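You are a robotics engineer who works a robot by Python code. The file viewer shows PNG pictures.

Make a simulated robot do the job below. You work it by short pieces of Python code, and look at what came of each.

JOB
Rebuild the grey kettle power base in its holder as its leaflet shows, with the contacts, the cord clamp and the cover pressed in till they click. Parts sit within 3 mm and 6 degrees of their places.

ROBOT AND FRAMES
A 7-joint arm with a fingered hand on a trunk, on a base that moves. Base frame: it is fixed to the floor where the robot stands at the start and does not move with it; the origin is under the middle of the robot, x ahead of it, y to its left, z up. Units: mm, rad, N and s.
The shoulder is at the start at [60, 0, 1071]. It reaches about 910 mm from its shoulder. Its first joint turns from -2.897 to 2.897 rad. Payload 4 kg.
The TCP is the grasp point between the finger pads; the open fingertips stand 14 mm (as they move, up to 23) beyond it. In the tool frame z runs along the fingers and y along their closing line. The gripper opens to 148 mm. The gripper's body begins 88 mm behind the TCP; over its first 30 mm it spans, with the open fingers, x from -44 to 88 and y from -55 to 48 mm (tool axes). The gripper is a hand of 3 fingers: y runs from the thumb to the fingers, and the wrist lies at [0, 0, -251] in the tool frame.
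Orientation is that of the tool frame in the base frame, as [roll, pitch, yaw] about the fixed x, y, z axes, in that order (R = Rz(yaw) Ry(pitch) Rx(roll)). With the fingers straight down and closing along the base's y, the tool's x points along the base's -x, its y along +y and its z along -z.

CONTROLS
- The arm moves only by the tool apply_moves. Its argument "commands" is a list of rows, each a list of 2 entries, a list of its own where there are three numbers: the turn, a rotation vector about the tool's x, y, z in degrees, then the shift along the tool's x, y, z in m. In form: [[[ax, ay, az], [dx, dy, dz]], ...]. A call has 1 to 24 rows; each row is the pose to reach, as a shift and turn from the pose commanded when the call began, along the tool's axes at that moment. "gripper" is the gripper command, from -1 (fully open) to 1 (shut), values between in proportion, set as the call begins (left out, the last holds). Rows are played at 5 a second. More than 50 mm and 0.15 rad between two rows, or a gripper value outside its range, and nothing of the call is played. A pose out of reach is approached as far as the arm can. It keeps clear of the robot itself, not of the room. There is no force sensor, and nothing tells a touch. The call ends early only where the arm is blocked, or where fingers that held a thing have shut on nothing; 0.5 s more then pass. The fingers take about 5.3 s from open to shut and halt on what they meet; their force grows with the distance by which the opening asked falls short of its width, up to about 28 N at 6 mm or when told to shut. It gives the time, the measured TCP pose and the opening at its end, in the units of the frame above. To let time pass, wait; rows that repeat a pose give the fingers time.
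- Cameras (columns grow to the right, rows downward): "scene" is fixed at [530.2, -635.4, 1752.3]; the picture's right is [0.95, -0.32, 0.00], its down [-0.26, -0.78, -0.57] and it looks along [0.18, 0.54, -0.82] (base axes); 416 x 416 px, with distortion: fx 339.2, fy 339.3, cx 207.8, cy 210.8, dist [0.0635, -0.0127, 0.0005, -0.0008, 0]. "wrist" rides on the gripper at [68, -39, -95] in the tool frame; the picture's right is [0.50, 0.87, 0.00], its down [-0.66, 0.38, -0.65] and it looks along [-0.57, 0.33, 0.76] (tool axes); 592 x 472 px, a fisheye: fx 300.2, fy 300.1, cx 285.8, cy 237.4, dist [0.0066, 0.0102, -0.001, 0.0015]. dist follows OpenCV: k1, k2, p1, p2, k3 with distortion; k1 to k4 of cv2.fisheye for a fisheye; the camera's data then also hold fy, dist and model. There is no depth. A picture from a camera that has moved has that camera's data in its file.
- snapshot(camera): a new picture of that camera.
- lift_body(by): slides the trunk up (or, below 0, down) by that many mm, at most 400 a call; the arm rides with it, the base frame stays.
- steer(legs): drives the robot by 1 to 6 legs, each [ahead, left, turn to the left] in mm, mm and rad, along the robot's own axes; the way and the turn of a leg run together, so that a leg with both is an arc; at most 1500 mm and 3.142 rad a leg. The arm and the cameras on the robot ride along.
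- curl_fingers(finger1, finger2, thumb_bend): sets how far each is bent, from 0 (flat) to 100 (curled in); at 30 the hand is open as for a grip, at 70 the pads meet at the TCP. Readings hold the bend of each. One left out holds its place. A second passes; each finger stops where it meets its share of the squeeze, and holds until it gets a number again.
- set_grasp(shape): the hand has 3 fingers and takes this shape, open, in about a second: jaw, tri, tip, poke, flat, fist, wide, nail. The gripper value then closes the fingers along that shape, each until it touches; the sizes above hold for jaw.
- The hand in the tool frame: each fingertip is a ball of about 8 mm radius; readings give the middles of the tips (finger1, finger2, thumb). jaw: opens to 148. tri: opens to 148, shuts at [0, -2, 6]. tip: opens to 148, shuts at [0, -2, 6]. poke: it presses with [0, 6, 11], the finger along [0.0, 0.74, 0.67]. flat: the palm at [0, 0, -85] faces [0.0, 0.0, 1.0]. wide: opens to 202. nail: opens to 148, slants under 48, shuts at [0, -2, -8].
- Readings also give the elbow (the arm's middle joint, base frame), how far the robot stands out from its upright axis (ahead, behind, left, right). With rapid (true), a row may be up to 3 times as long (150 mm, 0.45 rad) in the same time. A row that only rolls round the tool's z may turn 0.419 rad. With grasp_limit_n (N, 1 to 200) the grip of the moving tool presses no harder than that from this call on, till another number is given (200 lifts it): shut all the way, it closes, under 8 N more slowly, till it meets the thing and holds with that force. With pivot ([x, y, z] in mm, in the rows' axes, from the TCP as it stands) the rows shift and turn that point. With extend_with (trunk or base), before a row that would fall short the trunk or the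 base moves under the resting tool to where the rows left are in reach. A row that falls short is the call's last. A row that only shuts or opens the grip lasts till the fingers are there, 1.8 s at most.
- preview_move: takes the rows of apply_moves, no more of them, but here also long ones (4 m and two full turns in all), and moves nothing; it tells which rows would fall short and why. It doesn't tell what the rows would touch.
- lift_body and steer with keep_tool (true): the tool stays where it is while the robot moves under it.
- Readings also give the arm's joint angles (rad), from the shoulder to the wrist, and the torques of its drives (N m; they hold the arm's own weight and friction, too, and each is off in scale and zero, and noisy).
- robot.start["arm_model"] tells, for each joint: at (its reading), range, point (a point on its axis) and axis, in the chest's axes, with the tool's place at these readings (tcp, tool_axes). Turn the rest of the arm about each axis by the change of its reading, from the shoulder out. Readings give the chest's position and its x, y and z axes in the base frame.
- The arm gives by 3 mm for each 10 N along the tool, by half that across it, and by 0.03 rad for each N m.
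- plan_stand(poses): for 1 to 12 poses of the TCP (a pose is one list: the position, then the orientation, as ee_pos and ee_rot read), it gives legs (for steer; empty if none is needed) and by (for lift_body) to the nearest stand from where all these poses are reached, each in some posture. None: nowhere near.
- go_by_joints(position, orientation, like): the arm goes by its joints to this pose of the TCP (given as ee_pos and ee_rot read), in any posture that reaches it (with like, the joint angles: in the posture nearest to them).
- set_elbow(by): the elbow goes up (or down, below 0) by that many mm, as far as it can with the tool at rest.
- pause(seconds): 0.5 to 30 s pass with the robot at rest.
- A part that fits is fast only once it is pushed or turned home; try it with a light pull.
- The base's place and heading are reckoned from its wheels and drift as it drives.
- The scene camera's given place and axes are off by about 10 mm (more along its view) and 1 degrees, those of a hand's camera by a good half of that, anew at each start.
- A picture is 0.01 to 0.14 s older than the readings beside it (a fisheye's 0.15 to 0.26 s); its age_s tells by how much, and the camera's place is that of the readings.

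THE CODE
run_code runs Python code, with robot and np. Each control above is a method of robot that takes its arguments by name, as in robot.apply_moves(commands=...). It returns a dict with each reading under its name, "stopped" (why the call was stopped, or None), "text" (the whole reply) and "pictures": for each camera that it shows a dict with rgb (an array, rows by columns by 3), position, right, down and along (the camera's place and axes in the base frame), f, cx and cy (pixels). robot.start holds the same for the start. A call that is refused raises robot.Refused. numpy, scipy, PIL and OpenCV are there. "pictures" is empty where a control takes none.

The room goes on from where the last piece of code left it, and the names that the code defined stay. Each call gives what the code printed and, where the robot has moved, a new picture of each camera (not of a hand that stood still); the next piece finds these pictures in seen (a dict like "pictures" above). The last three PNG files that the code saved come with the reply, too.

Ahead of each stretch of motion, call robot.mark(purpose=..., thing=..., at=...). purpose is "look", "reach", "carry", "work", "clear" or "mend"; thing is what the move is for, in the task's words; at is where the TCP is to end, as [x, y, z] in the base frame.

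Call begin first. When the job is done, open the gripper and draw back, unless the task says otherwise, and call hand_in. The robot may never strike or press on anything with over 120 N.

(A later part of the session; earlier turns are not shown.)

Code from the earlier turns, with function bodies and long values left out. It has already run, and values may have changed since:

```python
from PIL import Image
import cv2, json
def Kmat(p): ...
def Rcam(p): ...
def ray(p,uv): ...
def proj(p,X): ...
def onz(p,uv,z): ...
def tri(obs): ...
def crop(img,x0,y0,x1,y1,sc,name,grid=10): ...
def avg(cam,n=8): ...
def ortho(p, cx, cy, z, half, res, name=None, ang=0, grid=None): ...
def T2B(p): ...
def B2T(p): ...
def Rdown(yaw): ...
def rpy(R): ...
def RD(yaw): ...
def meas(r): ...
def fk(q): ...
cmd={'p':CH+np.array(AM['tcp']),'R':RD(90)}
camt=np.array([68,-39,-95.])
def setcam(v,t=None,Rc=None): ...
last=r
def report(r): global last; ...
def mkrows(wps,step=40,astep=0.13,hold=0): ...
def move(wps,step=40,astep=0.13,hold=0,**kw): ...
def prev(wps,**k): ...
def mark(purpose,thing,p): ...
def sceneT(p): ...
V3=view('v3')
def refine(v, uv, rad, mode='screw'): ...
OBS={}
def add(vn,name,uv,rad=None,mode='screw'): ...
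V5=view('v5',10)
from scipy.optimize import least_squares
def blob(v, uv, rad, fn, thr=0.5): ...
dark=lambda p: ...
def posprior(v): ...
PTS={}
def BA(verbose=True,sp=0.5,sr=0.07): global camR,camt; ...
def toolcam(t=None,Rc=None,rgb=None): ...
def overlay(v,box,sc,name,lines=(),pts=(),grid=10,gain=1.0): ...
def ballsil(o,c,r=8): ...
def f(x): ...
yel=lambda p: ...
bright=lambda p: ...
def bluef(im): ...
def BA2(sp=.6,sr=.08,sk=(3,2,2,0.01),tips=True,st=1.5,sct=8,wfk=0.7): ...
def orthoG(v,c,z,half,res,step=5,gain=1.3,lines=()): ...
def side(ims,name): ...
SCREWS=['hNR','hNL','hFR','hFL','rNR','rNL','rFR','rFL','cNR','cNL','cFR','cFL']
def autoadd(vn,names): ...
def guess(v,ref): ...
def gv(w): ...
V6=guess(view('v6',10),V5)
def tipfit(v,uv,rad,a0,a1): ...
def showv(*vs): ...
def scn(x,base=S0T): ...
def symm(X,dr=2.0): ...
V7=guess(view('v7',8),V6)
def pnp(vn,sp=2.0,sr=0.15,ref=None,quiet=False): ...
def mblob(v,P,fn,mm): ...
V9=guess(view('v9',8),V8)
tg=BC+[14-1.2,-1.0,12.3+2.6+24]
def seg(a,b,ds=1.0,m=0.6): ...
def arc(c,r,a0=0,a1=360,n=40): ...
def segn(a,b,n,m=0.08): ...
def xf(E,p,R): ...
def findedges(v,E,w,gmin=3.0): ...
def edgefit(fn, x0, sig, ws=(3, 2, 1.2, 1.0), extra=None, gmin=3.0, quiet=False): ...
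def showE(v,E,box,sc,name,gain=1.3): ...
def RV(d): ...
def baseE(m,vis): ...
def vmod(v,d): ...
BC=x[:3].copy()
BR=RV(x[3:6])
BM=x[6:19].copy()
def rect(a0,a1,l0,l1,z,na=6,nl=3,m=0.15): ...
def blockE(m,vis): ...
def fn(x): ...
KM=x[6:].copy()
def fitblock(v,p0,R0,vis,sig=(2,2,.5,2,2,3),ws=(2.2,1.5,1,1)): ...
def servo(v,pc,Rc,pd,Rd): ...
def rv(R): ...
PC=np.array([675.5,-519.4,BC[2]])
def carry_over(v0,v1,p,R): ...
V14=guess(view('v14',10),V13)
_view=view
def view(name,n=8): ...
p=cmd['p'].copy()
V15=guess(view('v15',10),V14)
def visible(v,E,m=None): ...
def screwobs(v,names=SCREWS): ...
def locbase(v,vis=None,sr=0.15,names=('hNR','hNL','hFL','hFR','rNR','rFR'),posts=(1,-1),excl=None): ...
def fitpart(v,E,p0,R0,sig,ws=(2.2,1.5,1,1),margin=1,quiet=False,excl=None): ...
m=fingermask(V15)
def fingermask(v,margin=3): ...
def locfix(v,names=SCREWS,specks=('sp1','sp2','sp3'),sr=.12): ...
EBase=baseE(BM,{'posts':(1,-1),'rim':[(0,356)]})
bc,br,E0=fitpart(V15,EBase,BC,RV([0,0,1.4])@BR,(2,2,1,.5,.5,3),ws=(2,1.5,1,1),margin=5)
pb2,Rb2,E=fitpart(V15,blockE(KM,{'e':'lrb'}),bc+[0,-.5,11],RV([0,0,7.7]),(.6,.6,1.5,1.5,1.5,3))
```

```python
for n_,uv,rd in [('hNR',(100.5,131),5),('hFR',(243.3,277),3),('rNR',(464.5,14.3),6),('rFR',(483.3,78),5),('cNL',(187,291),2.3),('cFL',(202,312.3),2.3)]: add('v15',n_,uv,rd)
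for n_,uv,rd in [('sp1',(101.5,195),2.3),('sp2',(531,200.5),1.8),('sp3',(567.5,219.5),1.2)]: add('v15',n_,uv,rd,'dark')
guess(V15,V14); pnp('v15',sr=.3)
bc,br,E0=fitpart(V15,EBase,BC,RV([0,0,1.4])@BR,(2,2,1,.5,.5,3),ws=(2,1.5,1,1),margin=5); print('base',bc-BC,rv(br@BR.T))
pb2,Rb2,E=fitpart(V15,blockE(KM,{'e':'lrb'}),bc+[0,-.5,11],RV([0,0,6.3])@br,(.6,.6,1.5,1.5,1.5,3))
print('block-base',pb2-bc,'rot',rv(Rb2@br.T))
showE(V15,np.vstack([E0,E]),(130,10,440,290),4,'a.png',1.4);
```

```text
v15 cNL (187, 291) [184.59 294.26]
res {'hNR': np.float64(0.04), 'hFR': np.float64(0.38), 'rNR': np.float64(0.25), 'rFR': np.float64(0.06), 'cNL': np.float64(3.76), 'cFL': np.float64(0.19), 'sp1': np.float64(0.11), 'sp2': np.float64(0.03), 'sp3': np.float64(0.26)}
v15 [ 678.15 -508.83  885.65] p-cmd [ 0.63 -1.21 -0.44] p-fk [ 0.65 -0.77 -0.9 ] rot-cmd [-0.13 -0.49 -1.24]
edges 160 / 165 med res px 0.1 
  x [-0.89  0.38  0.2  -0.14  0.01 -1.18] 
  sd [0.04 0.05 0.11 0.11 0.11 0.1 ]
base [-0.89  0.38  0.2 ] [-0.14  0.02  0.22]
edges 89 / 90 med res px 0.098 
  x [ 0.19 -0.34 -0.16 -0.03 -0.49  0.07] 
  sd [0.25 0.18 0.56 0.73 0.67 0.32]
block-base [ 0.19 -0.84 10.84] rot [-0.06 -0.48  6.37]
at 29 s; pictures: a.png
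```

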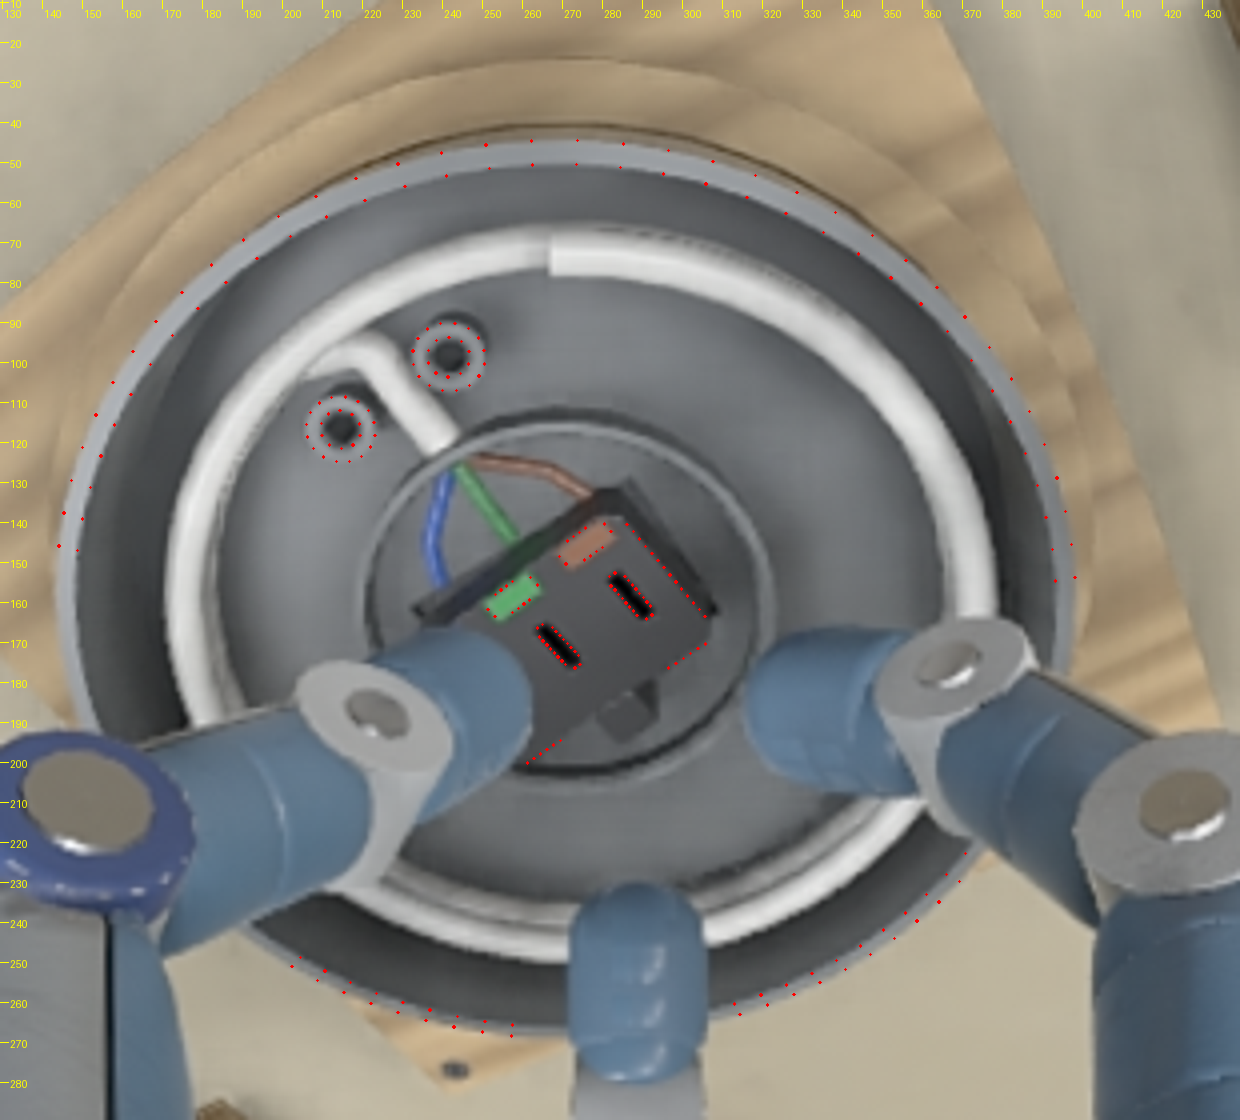

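```python
OBS.pop(('v15','cNL'))
V15b=guess(view('v15b',6),V14); locbase(V15b)
mark('mend','connector block',[689.3,-516.9,839])
report(robot.curl_fingers(finger1=63,finger2=63,thumb_bend=53))
V16=guess(view('v16',8),V14); locbase(V16);
```

```text
hand [ 679.09 -509.27  885.46] p-cmd [ 1.58 -1.64 -0.63] p-fk [ 1.6  -1.2  -1.09] rot-cmd [-0.07 -0.45 -1.38] {'hNR': 0.96, 'hFR': 4.56, 'rNR': 2.43, 'rFR': 1.93}
t 30.1 stopped None | cmd [ 677.52 -507.62  886.09] meas-cmd [-1.2   0.09 -0.09] fk-cmd [-0.09 -0.53  0.75] chest [-1.21  1.77  0.6 ]
  rot err [ 0.03  0.06 -0.17] w 37.7 bend [63.0, 63.0, 53.0] tips [[18.1, 10.4, 5.4], [-17.3, 10.5, 5.3], [-0.2, -38.7, 5.6]]
  q [-0.358, 0.414, -0.476, 2.105, 0.295, 0.691, -0.836] tau [0.26, -10.53, -1.02, -4.14, -0.04, 0.07, -0.01]
hand [ 678.98 -509.15  886.31] p-cmd [ 1.47 -1.52  0.22] p-fk [ 1.89 -1.18 -0.27] rot-cmd [-0.03 -0.1  -0.37] {'hNR': 1.05, 'hFR': 0.59, 'rNR': 2.06, 'rFR': 1.61}
at 30 s; pictures: scene, wrist
```

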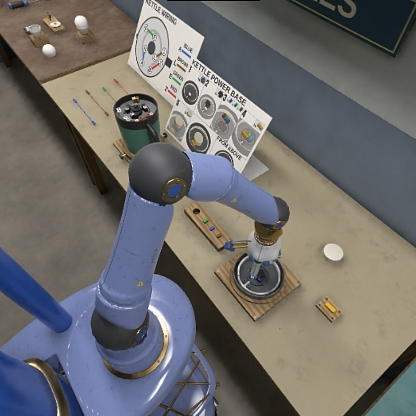

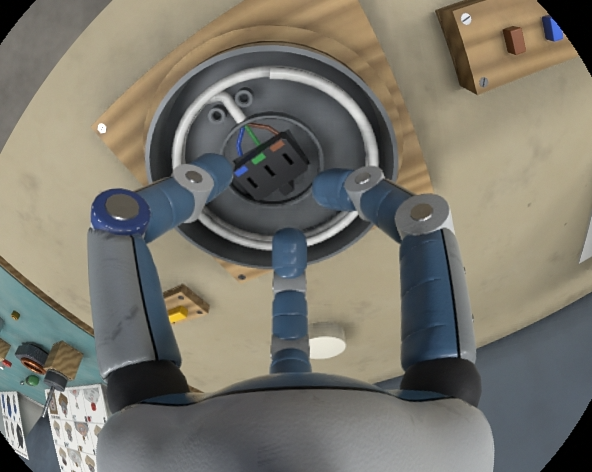

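```python
pb2,Rb2,E=fitpart(V16,blockE(KM,{'e':'lrb'}),PC+[0.2,-.8,10.9],RV([0,0,6.3]),(.6,.6,.5,1,1,3))
print('minus pocket',pb2-PC,'rot',rv(Rb2))
_mkrows=mkrows
def mkrows(wps,step=40,astep=0.13,hold=0,ease=True):
    rows,p,R=_mkrows(wps,step,astep,0)
    if ease:
        a=np.array(rows[-2]) if len(rows)>1 else np.zeros((2,3)); b=np.array(rows[-1])
        big=np.linalg.norm(b[1]-a[1])>0.005 or np.linalg.norm(b[0]-a[0])>1.5
        if np.abs(b-a).max()>1e-9: rows=rows[:-1]+[(a+(b-a)*s).tolist() for s in ((.7,.94,.995,1) if big else (.85,.99,1))]
    return rows+[rows[-1]]*hold,p,R
yb=rv(Rb2)[2]; Rg=RD(yb); pg=pb2-Rg@[0,-14.1,0]; pg[2]=839.7; print(pg)
c=pg-[0.2,-2.0,0.8]
mark('mend','connector block',c)
move([(c+[0,0,22],Rg,15),(c+[0,0,12],Rg,10)])
V17=guess(view('v17'),V16); locbase(V17)
pb2,Rb2,E=fitpart(V17,blockE(KM,{'e':'lrb'}),pb2,RV([0,0,yb]),(.6,.6,.3,1,1,3))
print('minus pocket',pb2-PC,'rot',rv(Rb2),'in tool',V17['R'].T@(pb2-V17['p']))
```

```text
edges 134 / 136 med res px 0.101 
  x [-0.07 -0.    0.13 -0.03  0.08 -0.28] 
  sd [0.16 0.12 0.36 0.39 0.52 0.22]
minus pocket [ 0.13 -0.8  11.03] rot [-0.02  0.08  6.02]
[ 689.65 -518.72  839.7 ]
t 31.9 stopped None | cmd [ 689.45 -516.72  850.9 ] meas-cmd [-0.16 -0.33  1.6 ] fk-cmd [ 0.56 -0.92  1.18] chest [-1.11  1.73  0.4 ]
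  rot err [-0.2   0.3   0.03] w 37.7 bend [63.0, 63.0, 53.0] tips [[18.1, 10.4, 5.4], [-17.3, 10.5, 5.3], [-0.2, -38.7, 5.6]]
  q [-0.38, 0.543, -0.539, 2.075, 0.456, 0.642, -0.572] tau [0.25, -11.12, -1.85, -4.02, 0.0, 0.1, -0.03]
hand [ 689.33 -518.35  850.9 ] p-cmd [-0.12 -1.62 -0.  ] p-fk [-0.47 -0.88 -1.31] rot-cmd [-0.29 -0.05 -0.26] {'hFL': 1.72}
edges 133 / 136 med res px 0.107 
  x [-0.25 -0.05  0.08 -0.4   0.85 -0.04] 
  sd [0.07 0.14 0.25 0.26 0.5  0.18]
minus pocket [-0.12 -0.85 11.11] rot [-0.36  0.87  5.98] in tool [ -0.42 -14.07  14.09]
at 32 s; pictures: scene, wrist
```

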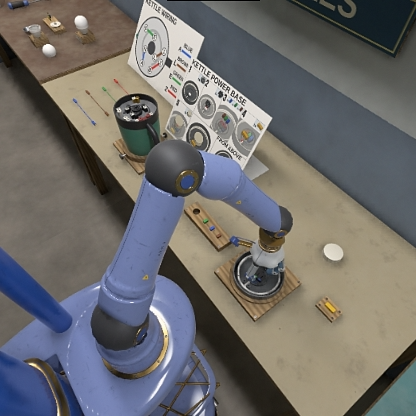

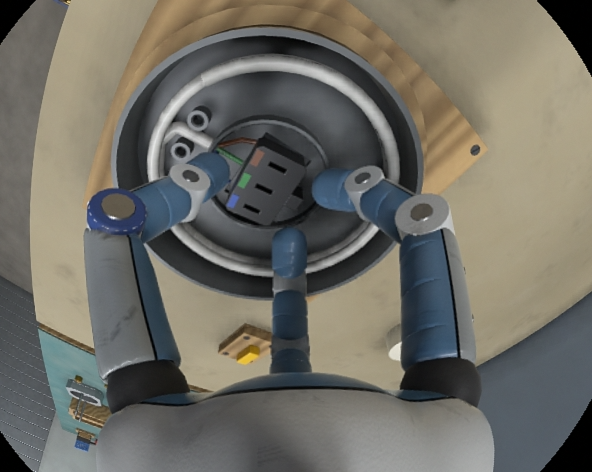

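```python
move([(cmd['p']+[0,-0.4,-9.5],None,4)],grasp_limit_n=8)
report(robot.curl_fingers(finger1=68,finger2=68,thumb_bend=57))
V18=guess(view('v18'),V17); locbase(V18)
pb2,Rb2,E=fitpart(V18,blockE(KM,{'e':'lr'}),pb2,RV([0,0,yb]),(.8,.8,.3,1,1,3))
print('minus pocket',pb2-PC,'rot',rv(Rb2),'in tool',V18['R'].T@(pb2-V18['p']))
showE(V18,np.vstack([E,xf(rect(-13.6,13.6,-20.5,20.5,0,8,8,0),PC,BR)]),(170,100,350,260),7,'a.png',1.6);
```

```text
t 33.4 stopped None | cmd [ 689.45 -517.12  841.4 ] meas-cmd [-1.21  0.1   2.9 ] fk-cmd [0.78 0.22 3.3 ] chest [-1.62  1.8   0.5 ]
  rot err [ 0.02 -0.2   0.03] w 37.7 bend [64.0, 63.0, 53.0] tips [[18.2, 10.2, 4.9], [-17.9, 10.1, 6.1], [-0.2, -38.7, 5.6]]
  q [-0.365, 0.555, -0.52, 2.082, 0.473, 0.616, -0.588] tau [0.08, -9.85, -1.42, -2.81, -0.08, -0.26, 0.01]
t 34.7 stopped None | cmd [ 689.45 -517.12  841.4 ] meas-cmd [-1.12  1.33  3.1 ] fk-cmd [1.37 0.83 3.52] chest [-1.59  1.89  0.5 ]
  rot err [ 0.14 -0.19  0.03] w 31.2 bend [64.0, 65.0, 56.0] tips [[17.4, 9.6, 4.6], [-14.5, 8.2, 5.4], [0.5, -33.3, 6.1]]
  q [-0.363, 0.555, -0.518, 2.08, 0.475, 0.618, -0.59] tau [1.02, -9.18, -2.16, -2.28, -0.35, -0.21, 0.01]
hand [ 690.75 -517.73  843.67] p-cmd [ 1.3  -0.6   2.27] p-fk [ 0.67 -1.58 -1.13] rot-cmd [ 0.03 -0.42 -0.3 ] {'hNR': 0.77, 'hFL': 2.05}
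edges 118 / 118 med res px 0.104 
  x [ 1.05  0.26  0.17 -0.23  1.32 -1.62] 
  sd [0.1  0.18 0.31 0.3  0.59 0.22]
minus pocket [ 0.93 -0.6  11.28] rot [-0.16  1.33  4.4 ] in tool [ -0.83 -14.52   6.59]
at 35 s; pictures: scene, wrist, a.png
```

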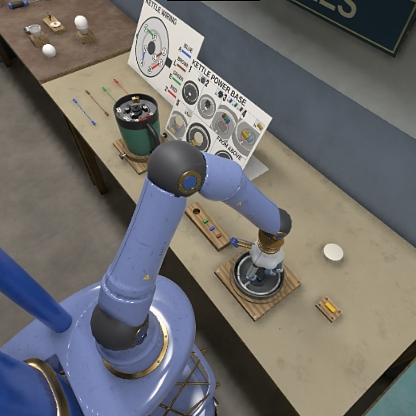

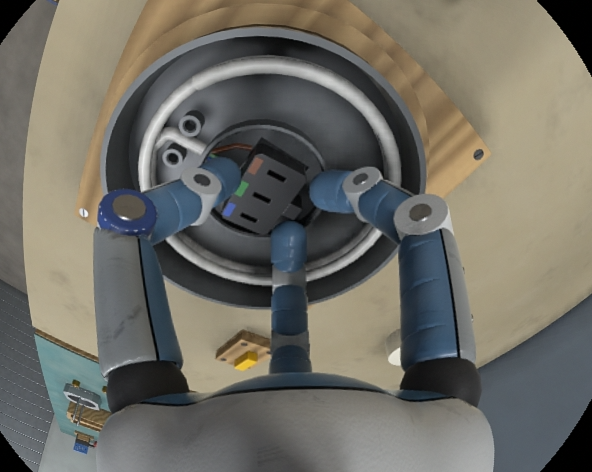

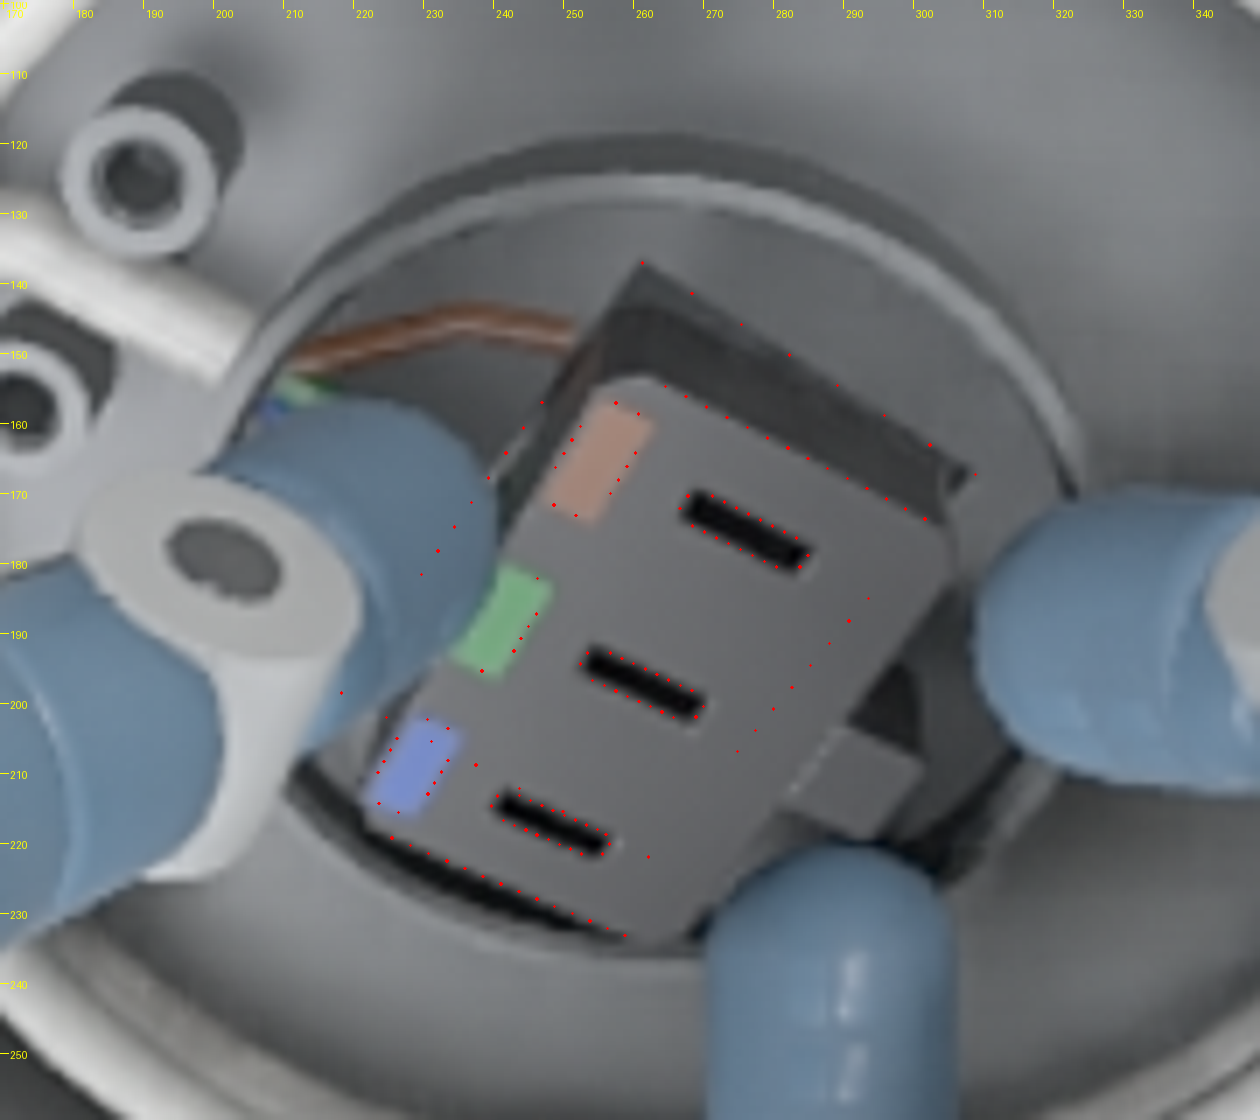

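```python
move([(cmd['p']+[-0.8,0.3,2.0],None,4)],hold=2,gripper=1,grasp_limit_n=9)
V19=guess(view('v19'),V17); locbase(V19)
pb2,Rb2,E=fitpart(V19,blockE(KM,{'e':'lr'}),pb2+[-.7,0,0],RV([0,0,5.5]),(.8,.8,.5,1,1,3),ws=(3,2,1.5,1))
print('minus pocket',pb2-PC,'rot',rv(Rb2),'in tool',V19['R'].T@(pb2-V19['p']))
showE(V19,np.vstack([E,xf(rect(-13.6,13.6,-20.5,20.5,0,8,8,0),PC,BR)]),(170,100,350,260),7,'a.png',1.6);
```

```text
t 36.2 stopped None | cmd [ 688.65 -516.82  843.4 ] meas-cmd [-1.57 -2.14  2.8 ] fk-cmd [ 0.21 -1.93  1.65] chest [-1.34  1.7   0.5 ]
  rot err [-0.13  0.14 -0.03] w 29.4 bend [69.0, 69.0, 56.0] tips [[9.4, 4.8, 4.0], [-9.4, 5.3, 5.3], [-0.4, -32.2, 5.9]]
  q [-0.365, 0.555, -0.524, 2.082, 0.468, 0.621, -0.586] tau [-0.18, -10.68, -1.44, -3.71, -0.04, 0.2, 0.06]
hand [ 689.45 -519.59  843.62] p-cmd [ 0.8  -2.76  0.22] p-fk [ 1.12 -0.77 -1.77] rot-cmd [-0.2  -0.16 -0.35] {'hNR': 0.7, 'hFL': 2.19}
edges 118 / 120 med res px 0.102 
  x [-1.21  0.38  0.28 -0.12 -1.13  0.73] 
  sd [0.12 0.23 0.42 0.38 0.59 0.21]
minus pocket [-0.98 -0.22 11.56] rot [-0.18 -1.12  6.23] in tool [  1.47 -14.88   6.33]
at 36 s; pictures: scene, wrist, a.png
```

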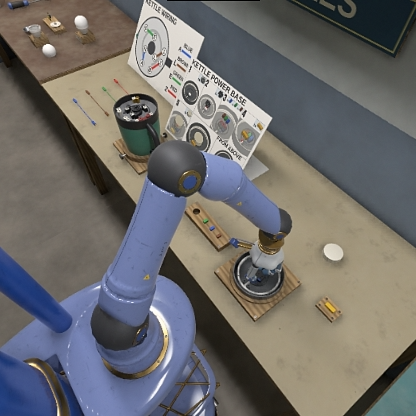

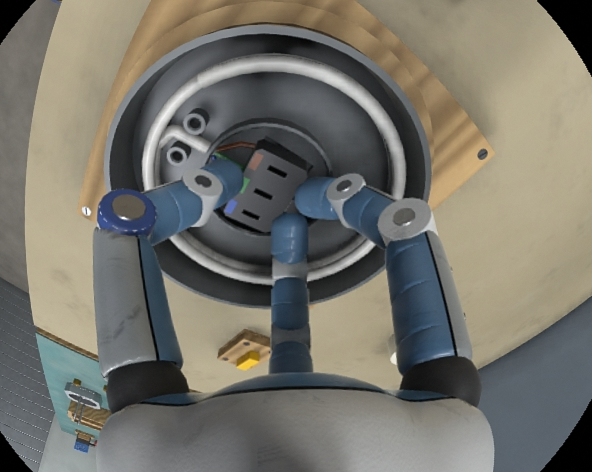

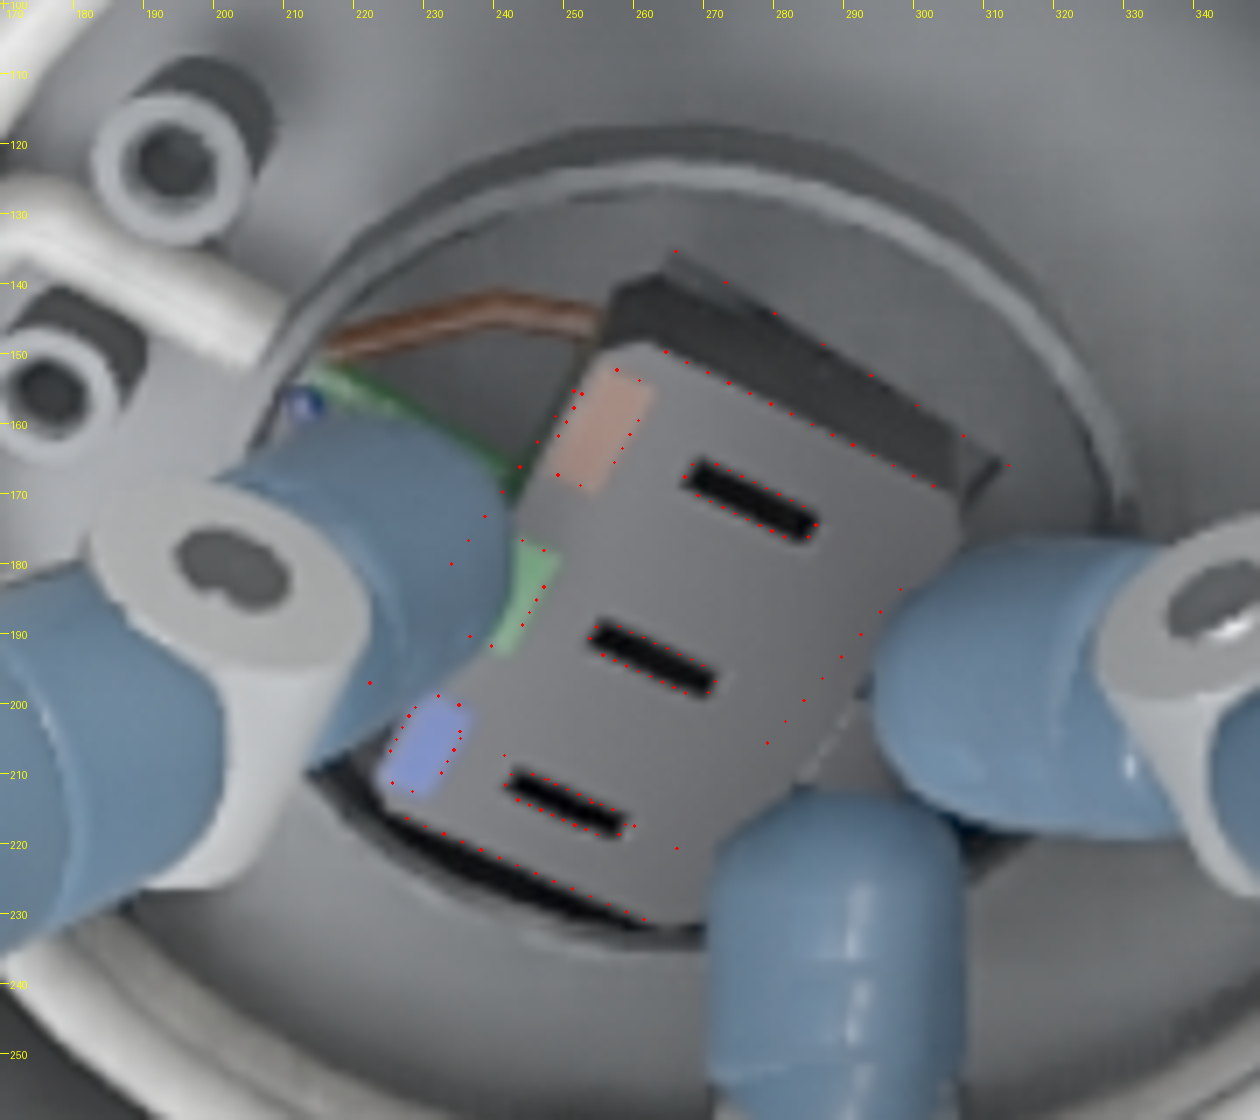

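```python
p,R=servo(V19,pb2+[.15,-.3,-.45],RV([0,0,6.2]),PC+[0,0,11.6],BR)
move([(p,R,4),(p+[0,0,-3.0],None,1.5)],astep=0.04)
V20=guess(view('v20'),V19); locbase(V20)
pb2,Rb2,E=fitpart(V20,blockE(KM,{'e':'lr'}),PC+[0,0,8.9],RV([0,0,0]),(.5,.5,1.5,1,1,3),ws=(3,2,1.5,1))
print('minus pocket',pb2-PC,'rot',rv(Rb2),'in tool',V20['R'].T@(pb2-V20['p']))
showE(V20,np.vstack([E,xf(rect(-13.6,13.6,-20.5,20.5,0,8,8,0),PC,BR)]),(170,100,350,260),7,'a.png',1.6);
```

```text
t 37.7 stopped None | cmd [ 689.43 -517.93  840.9 ] meas-cmd [-0.67 -0.74  2.3 ] fk-cmd [-0.43 -1.43  2.37] chest [-1.56  1.67  0.5 ]
  rot err [-0.05  0.2   0.15] w 31.1 bend [68.0, 69.0, 56.0] tips [[10.5, 6.6, 4.8], [-9.4, 5.3, 5.3], [0.3, -32.2, 4.7]]
  q [-0.38, 0.567, -0.545, 2.079, 0.492, 0.627, -0.501] tau [-0.6, -10.2, -0.41, -2.74, 0.23, 0.15, 0.04]
hand [ 689.84 -520.25  842.47] p-cmd [ 0.41 -2.32  1.57] p-fk [ 0.91 -1.1  -0.78] rot-cmd [-0.18 -0.02 -0.14] {'hFL': 2.28}
edges 117 / 119 med res px 0.1 
  x [-0.42  0.31  2.42  0.15  0.3   1.25] 
  sd [0.11 0.31 0.52 0.43 0.53 0.21]
minus pocket [-0.42  0.31 11.32] rot [0.15 0.3  1.25] in tool [  1.07 -14.77   5.43]
at 38 s; pictures: scene, wrist, a.png
```

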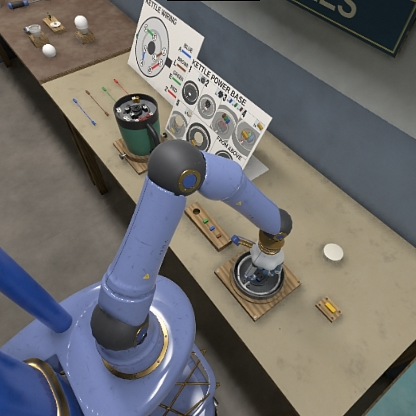

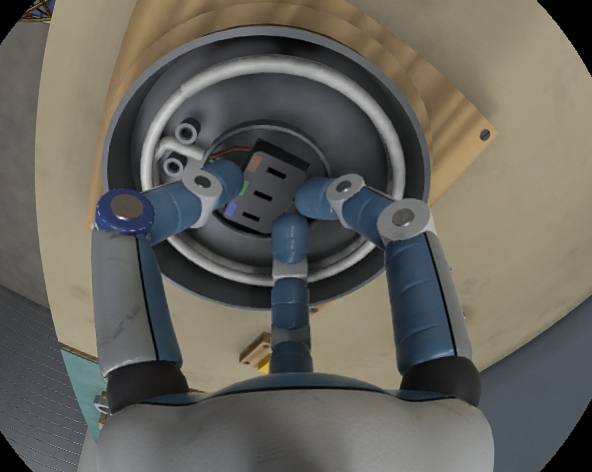

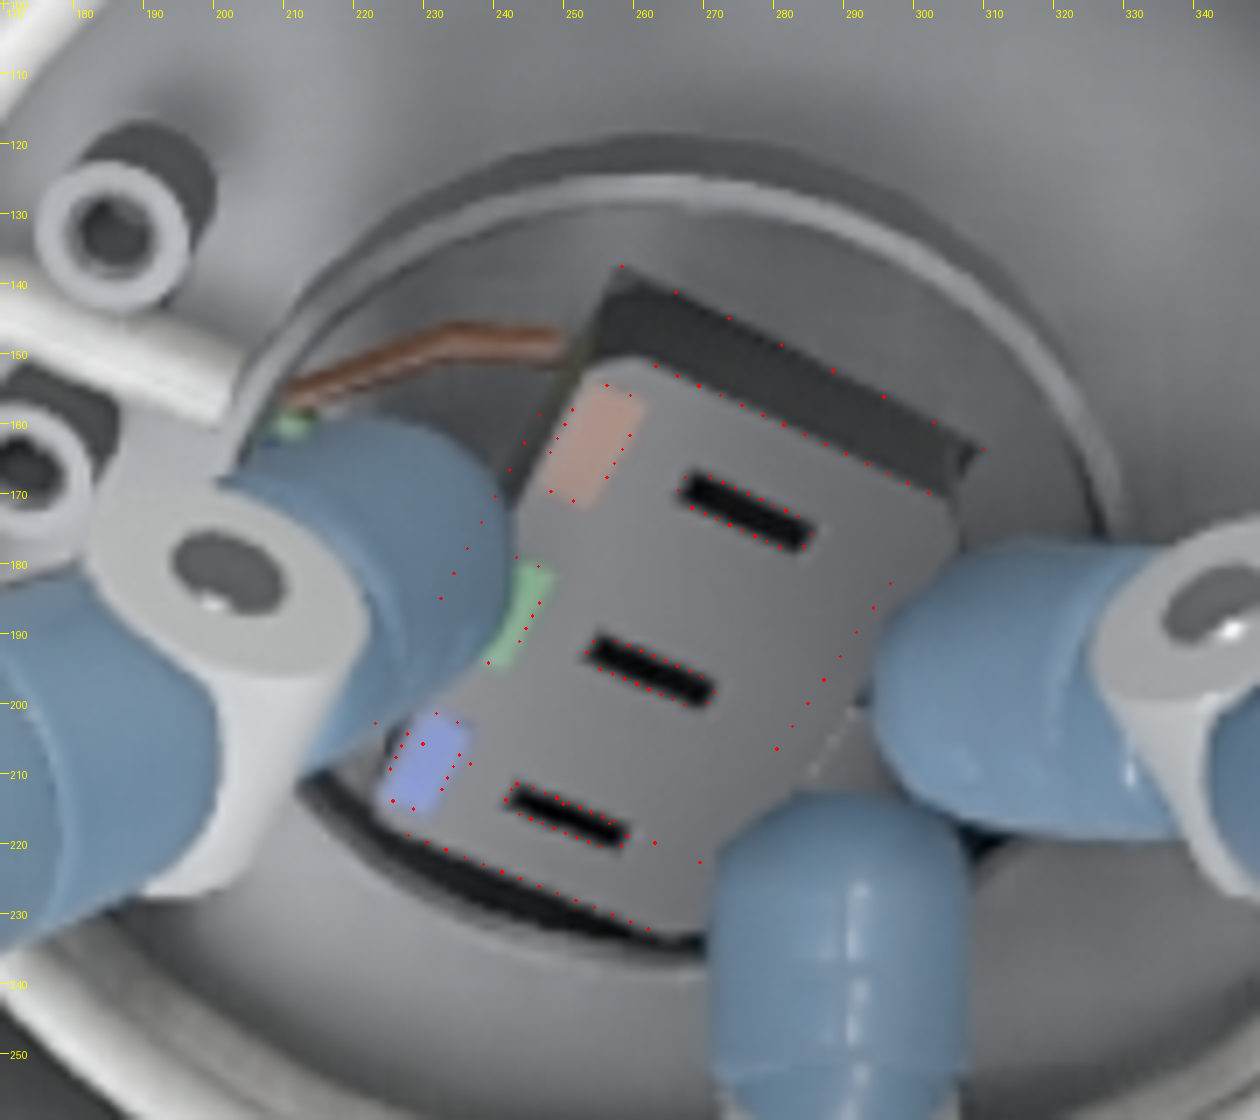

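```python
p,R=servo(V20,pb2+[.1,-.2,0],RV([0,0,1.5]),PC+[0.25,0,11.3],BR)
move([(p,R,4)],astep=0.015)
V21=guess(view('v21'),V20); locbase(V21)
pb2,Rb2,E=fitpart(V21,blockE(KM,{'e':'lr'}),PC+[0,0,9.5],RV([0,0,0]),(.5,.5,1.5,1,1,3),ws=(3,2,1.5,1))
print('minus pocket',pb2-PC,'rot',rv(Rb2),'in tool',V21['R'].T@(pb2-V21['p']))
showE(V21,np.vstack([E,xf(rect(-13.6,13.6,-20.5,20.5,0,8,8,0),PC,BR)]),(170,100,350,260),7,'a.png',1.6);
```

```text
t 38.6 stopped None | cmd [ 689.96 -518.45  840.89] meas-cmd [-0.76 -0.47  2.31] fk-cmd [ 0.27 -0.27  2.43] chest [-1.34  1.7   0.5 ]
  rot err [-0.27  0.15 -0.08] w 29.2 bend [69.0, 69.0, 57.0] tips [[9.6, 3.6, 5.0], [-9.4, 3.9, 6.1], [-0.1, -27.4, 2.5]]
  q [-0.391, 0.569, -0.553, 2.079, 0.496, 0.623, -0.471] tau [-0.18, -9.11, -1.2, -2.62, -0.05, 0.41, 0.04]
hand [ 690.21 -520.44  842.4 ] p-cmd [ 0.25 -1.99  1.5 ] p-fk [ 0.29 -1.66 -0.89] rot-cmd [-0.49 -0.11 -0.2 ] {'hFL': 2.07}
edges 89 / 103 med res px 0.112 
  x [-0.48  0.   -0.88 -0.13 -0.78 -2.87] 
  sd [0.15 0.35 0.59 0.5  0.81 0.39]
minus pocket [-0.48  0.    8.62] rot [-0.13 -0.78 -2.87] in tool [  0.56 -15.25   8.02]
at 39 s; pictures: scene, wrist, a.png
```

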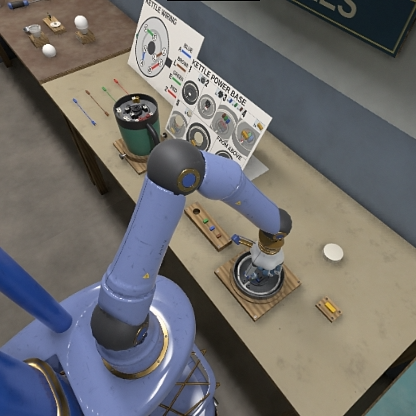

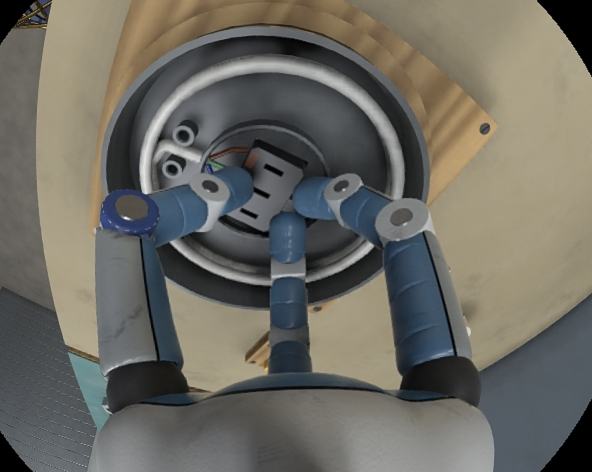

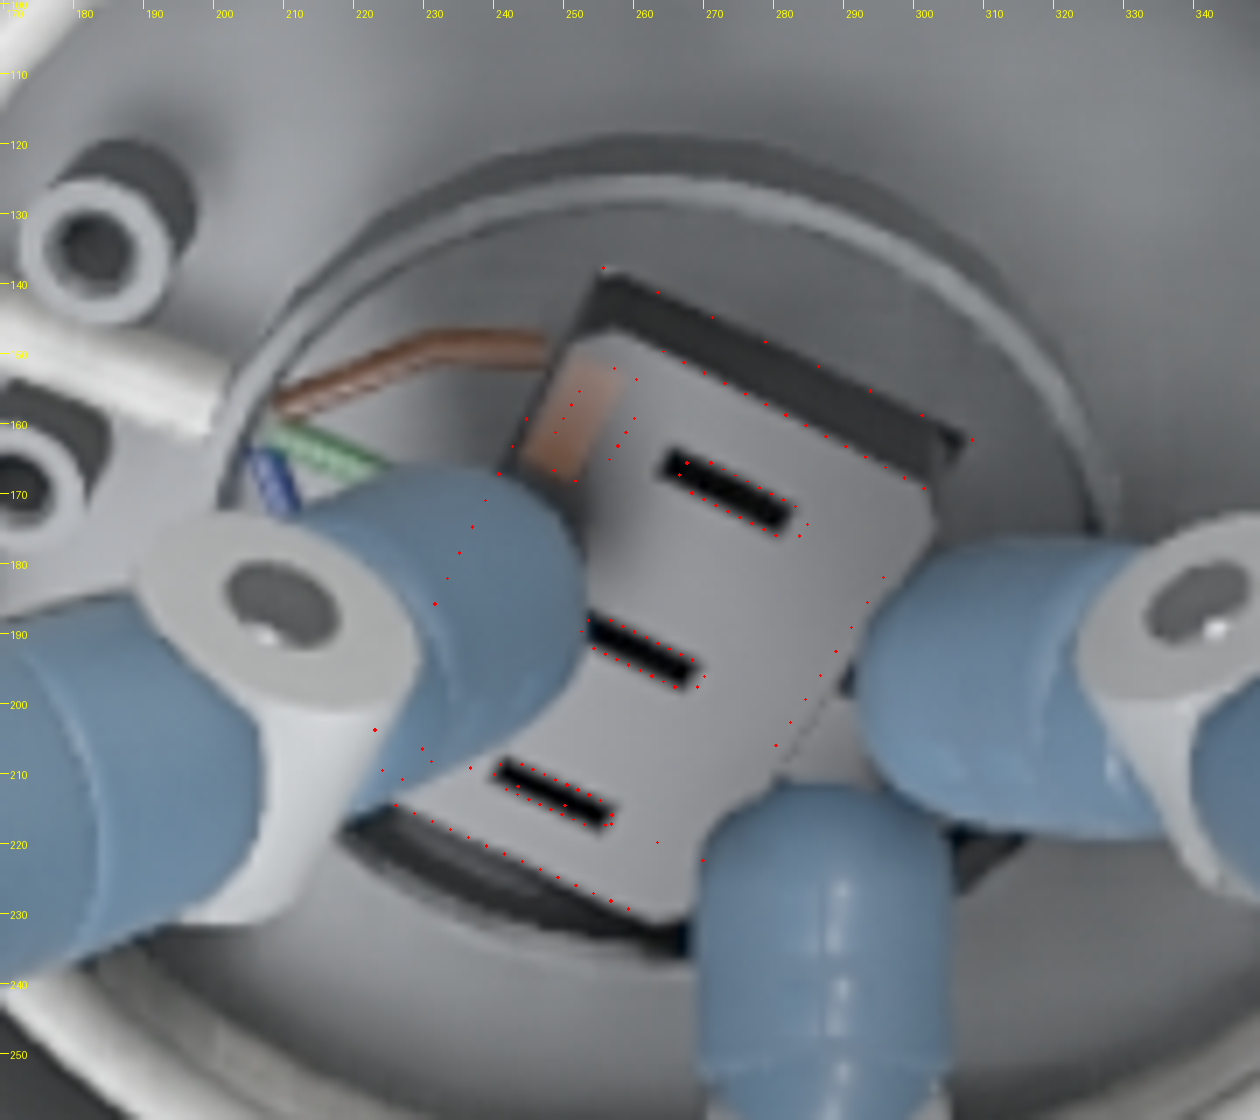

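```python
mark('clear','connector block',cmd['p']+[-10,10,48])
report(robot.curl_fingers(finger1=66,finger2=66,thumb_bend=54))
p=cmd['p'].copy()
move([(p+[0,0,14],None,7),(p+[-8,10,48],RD(15),20)])
V22=guess(view('v22'),V21); locbase(V22)
pb2,Rb2,E=fitpart(V22,blockE(KM,{'e':'lrb'}),PC+[0,0,8.6],RV([0,0,0]),(.5,.5,1.5,1,1,3),ws=(2.2,2,1.5,1))
print('minus pocket',pb2-PC,'rot',rv(Rb2))
showE(V22,np.vstack([E,xf(rect(-13.6,13.6,-20.5,20.5,0,8,8,0),PC,BR)]),(180,80,350,230),7,'a.png',1.6);
```

```text
t 39.9 stopped None | cmd [ 689.96 -518.45  840.89] meas-cmd [-1.67 -1.01 -0.09] fk-cmd [-0.64 -1.46  0.46] chest [-1.34  1.7   0.4 ]
  rot err [-0.27  0.02 -0.08] w 26.4 bend [66.0, 66.0, 55.0] tips [[14.9, 7.7, 4.3], [-13.5, 6.7, 5.3], [0.3, -32.2, 4.7]]
  q [-0.387, 0.571, -0.55, 2.084, 0.499, 0.614, -0.475] tau [-0.07, -11.87, -1.95, -4.0, -0.06, -0.05, -0.04]
t 41.8 stopped None | cmd [ 681.96 -508.45  888.89] meas-cmd [-0.27  0.63  1.31] fk-cmd [ 0.46 -0.17  0.42] chest [-1.34  1.7   0.5 ]
  rot err [ 0.06 -0.01 -0.3 ] w 32.6 bend [66.0, 66.0, 54.0] tips [[14.6, 7.4, 5.8], [-13.9, 6.3, 6.0], [0.4, -37.8, 6.2]]
  q [-0.415, 0.431, -0.548, 2.089, 0.344, 0.709, -0.616] tau [0.1, -10.2, -1.42, -4.27, -0.01, 0.11, 0.0]
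hand [ 682.88 -509.61  887.31] p-cmd [ 0.92 -1.16 -1.58] p-fk [ 0.67 -1.22 -2.27] rot-cmd [-0.01 -0.26 -0.32] {'hFL': 0.88, 'rFR': 1.03}
edges 130 / 136 med res px 0.098 
  x [ 0.19 -0.34 -0.45  0.7   0.39 -0.82] 
  sd [0.17 0.22 0.53 0.46 0.56 0.21]
minus pocket [ 0.19 -0.34  8.15] rot [ 0.7   0.39 -0.82]
at 42 s; pictures: scene, wrist, a.png
```

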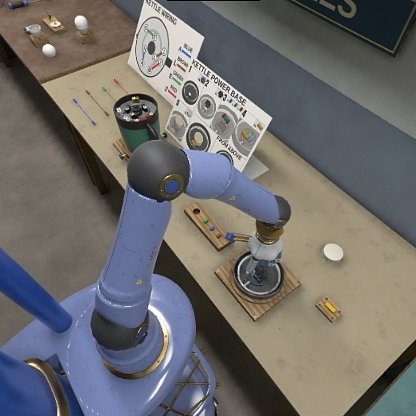

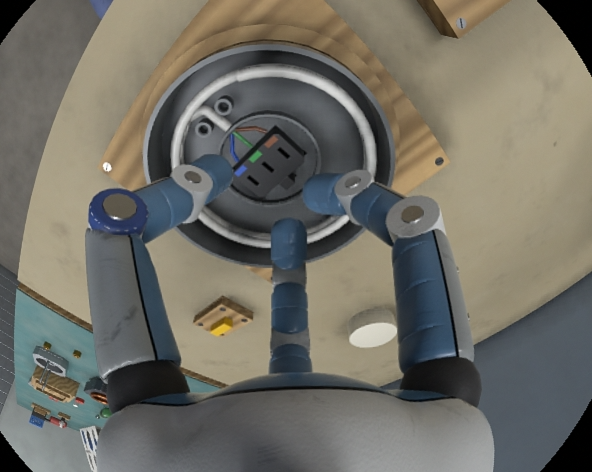

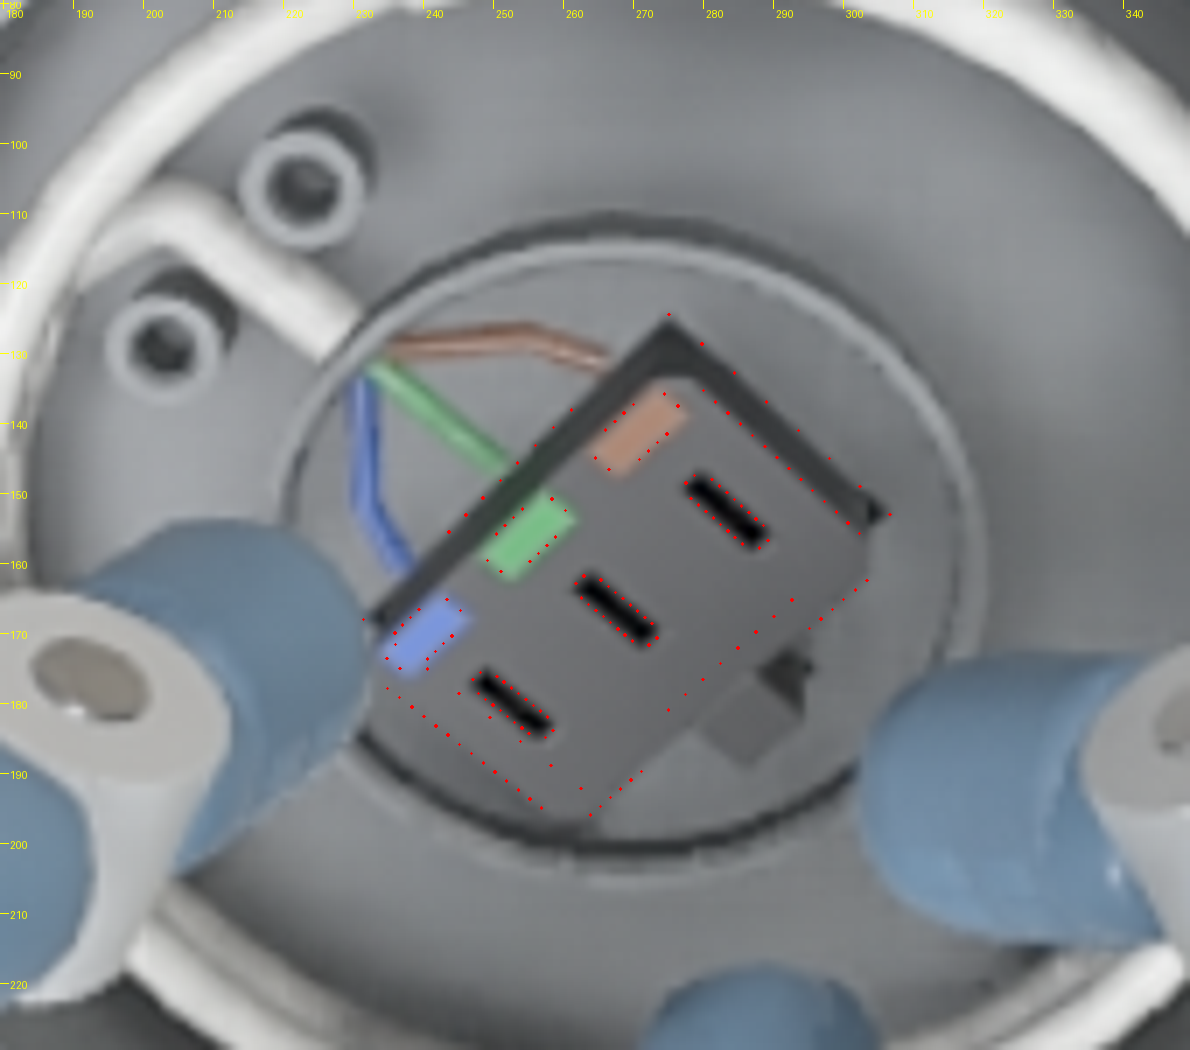

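```python
KB=PC+[0.15,-0.25,8.4]; KR=RV([0,0,-0.8])
def boxE(ha,hl,H,cam,n=(10,6,4),m=0.15,bottom=True):
    # visible edges of a box with top centre at origin, camera at cam (box frame)
    E=[]; sa=np.sign(cam[0]) if abs(cam[0])>ha else 0; sl=np.sign(cam[1]) if abs(cam[1])>hl else 0
    for s in (1,-1): E+=[segn([-ha,s*hl,0],[ha,s*hl,0],n[0],m),segn([s*ha,-hl,0],[s*ha,hl,0],n[1],m)]
    if sl and bottom: E+=[segn([-ha,sl*hl,-H],[ha,sl*hl,-H],n[0],m)]
    if sa and bottom: E+=[segn([sa*ha,-hl,-H],[sa*ha,hl,-H],n[1],m)]
    if sa and sl: E+=[segn([-sa*ha,sl*hl,0],[-sa*ha,sl*hl,-H],n[2],.25),segn([sa*ha,-sl*hl,0],[sa*ha,-sl*hl,-H],n[2],.25)]
    return np.vstack(E)
vv=[(V3,0),(V3,1),(V3,2),(V5,0),(V5,1),(V5,2),(V6,0),(V6,1),(V6,2),(V7,0),(V7,1),(V7,2),(V9,1),(V9,2)]; kn=['kG','kBl','kBr']
def fn(x): return [(v,xf(boxE(*x[:3],v['position']-PTS[kn[i]]),np.r_[x[4+2*i:6+2*i],x[3]],np.eye(3))) for v,i in vv]
x=edgefit(fn,np.r_[8,4.75,8,PTS['kG'][2],np.concatenate([PTS[n][:2] for n in kn])],np.full(10,1.),ws=(1.5,1,1)); CM=x[:3].copy(); KP={n:np.r_[x[4+2*i:6+2*i],x[3]] for i,n in enumerate(kn)}; print(PTS['rNL'])
mark('reach','blue contact',KP['kBl']+[0,3,0])
report(robot.set_grasp(shape='nail'))
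tg=KP['kBl']+[-1,3,32]
move([(tg+[0,-45,20],RD(27),30),(tg,RD(30),15)],gripper=gv(30))
V23=guess(view('v23'),V7)
crop(V23['rgb'],130,90,450,370,4,'a.png',20); print(last['text'])
```

```text
Traceback (most recent call last):
  File "code51", line 13, in <module>
    x=edgefit(fn,np.r_[8,4.75,8,PTS['kG'][2],np.concatenate([PTS[n][:2] for n in kn])],np.full(10,1.),ws=(1.5,1,1)); CM=x[:3].copy(); KP={n:np.r_[x[4+2*i:6+2*i],x[3]] for i,n in enumerate(kn)}; print(PTS['rNL'])
  File "code33", line 33, in edgefit
    s=least_squares(res,x,loss='cauchy',f_scale=1.5,x_scale=np.minimum(sig,1),diff_step=None); x=s.x
  File "code33", line 31, in res
    r=[(((proj(v,E[:,:3])-q)*n).sum(1))[ok]/0.4 for (v,E),(q,n,ok) in zip(fn(x),M)]
          ~~~~~~~~~~~~~~~^~
ValueError: operands could not be broadcast together with shapes (56,2) (38,2)
at 42 s; pictures: none, as the robot has not moved
```

```python
def boxE(ha,hl,H,cam,n=(10,6,4),m=0.15,bottom=True):
    E=[]; sa=np.sign(cam[0]) if abs(cam[0])>0.2*cam[2] else 0; sl=np.sign(cam[1]) if abs(cam[1])>0.2*cam[2] else 0
    for s in (1,-1): E+=[segn([-ha,s*hl,0],[ha,s*hl,0],n[0],m),segn([s*ha,-hl,0],[s*ha,hl,0],n[1],m)]
    if sl and bottom: E+=[segn([-ha,sl*hl,-H],[ha,sl*hl,-H],n[0],m)]
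    if sa and bottom: E+=[segn([sa*ha,-hl,-H],[sa*ha,hl,-H],n[1],m)]
    if sa and sl: E+=[segn([-sa*ha,sl*hl,0],[-sa*ha,sl*hl,-H],n[2],.25),segn([sa*ha,-sl*hl,0],[sa*ha,-sl*hl,-H],n[2],.25)]
    return np.vstack(E)
x=edgefit(fn,np.r_[8,4.75,8,PTS['kG'][2],np.concatenate([PTS[n][:2] for n in kn])],np.full(10,1.),ws=(1.5,1,1)); CM=x[:3].copy(); KP={n:np.r_[x[4+2*i:6+2*i],x[3]] for i,n in enumerate(kn)}; print(PTS['rNL'])
mark('reach','blue contact',KP['kBl']+[0,3,0])
report(robot.set_grasp(shape='nail'))
tg=KP['kBl']+[-1,3,32]
move([(tg+[0,-45,20],RD(27),20),(tg,RD(30),12)],gripper=gv(30))
V23=guess(view('v23'),V7)
crop(V23['rgb'],130,90,450,370,4,'a.png',20); print(last['text'])
```

```text
edges 643 / 678 med res px 0.192 
  x [   7.87    4.7     8.2   833.07  665.75 -273.09  665.68 -308.32  665.74 -343.53] 
  sd [0.02 0.03 0.05 0.05 0.04 0.04 0.04 0.06 0.05 0.07]
[ 644.44 -194.51  824.43]
t 42.7 stopped None | cmd [ 681.96 -508.45  888.89] meas-cmd [-0.17  0.6   1.11] fk-cmd [ 0.46 -0.17  0.42] chest [-1.21  1.77  0.5 ]
  rot err [ 0.06 -0.01 -0.3 ] w 140.7 bend [31.0, 31.0, 32.0] tips [[68.6, 40.0, 7.1], [-69.0, 40.4, 6.8], [0.2, -81.2, 7.2]]
  q [-0.415, 0.431, -0.548, 2.089, 0.344, 0.709, -0.614] tau [0.37, -10.44, -1.54, -4.24, 0.0, 0.05, 0.0]
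t 46.1 stopped None | cmd [ 664.68 -305.32  865.07] meas-cmd [-0.19 -0.63  0.53] fk-cmd [ 0.71 -1.11  0.78] chest [-1.27  1.89  0.7 ]
  rot err [-0.14  0.36  0.05] w 29.8 bend [67.0, 67.0, 56.0] tips [[18.8, 10.9, -8.3], [-20.0, 11.9, -8.2], [0.3, -22.0, -7.7]]
  q [-0.789, 0.518, -0.403, 2.004, 0.316, 0.684, -0.34] tau [0.35, -12.34, -1.07, -4.04, -0.01, 0.0, -0.06]
time_s: 46.1
ee_pos: [726.8, -83.1, 865.6]
ee_rot: [-3.135, -0.001, 2.413]
grip_width: 29.8
shape: nail
bend: [67.0, 67.0, 56.0]
fingertips: [[18.8, 10.9, -8.3], [-20.0, 11.9, -8.2], [0.3, -22.0, -7.7]]
joint angles: [-0.789, 0.518, -0.403, 2.004, 0.316, 0.684, -0.34]
joint torques: [0.35, -12.34, -1.07, -4.04, -0.01, 0.0, -0.06]
elbow: [530.8, -201.2, 1346.3]
joints allow a turn about the tool's z of: [4.014, -3.84]
trunk travel left (down, up): [-506.0, 84.0]
robot x, y, heading: [373.6, -391.4, 0.322]
stands out: [501.0, 289.0, 322.0, 291.0]
chest position: [373.6, -390.0, 1071.0]
chest axes: [[0.9502, 0.3117, 0.0], [-0.3117, 0.9502, -0.0002], [-0.0001, 0.0002, 1.0]]
at 46 s; pictures: scene, wrist, a.png
```

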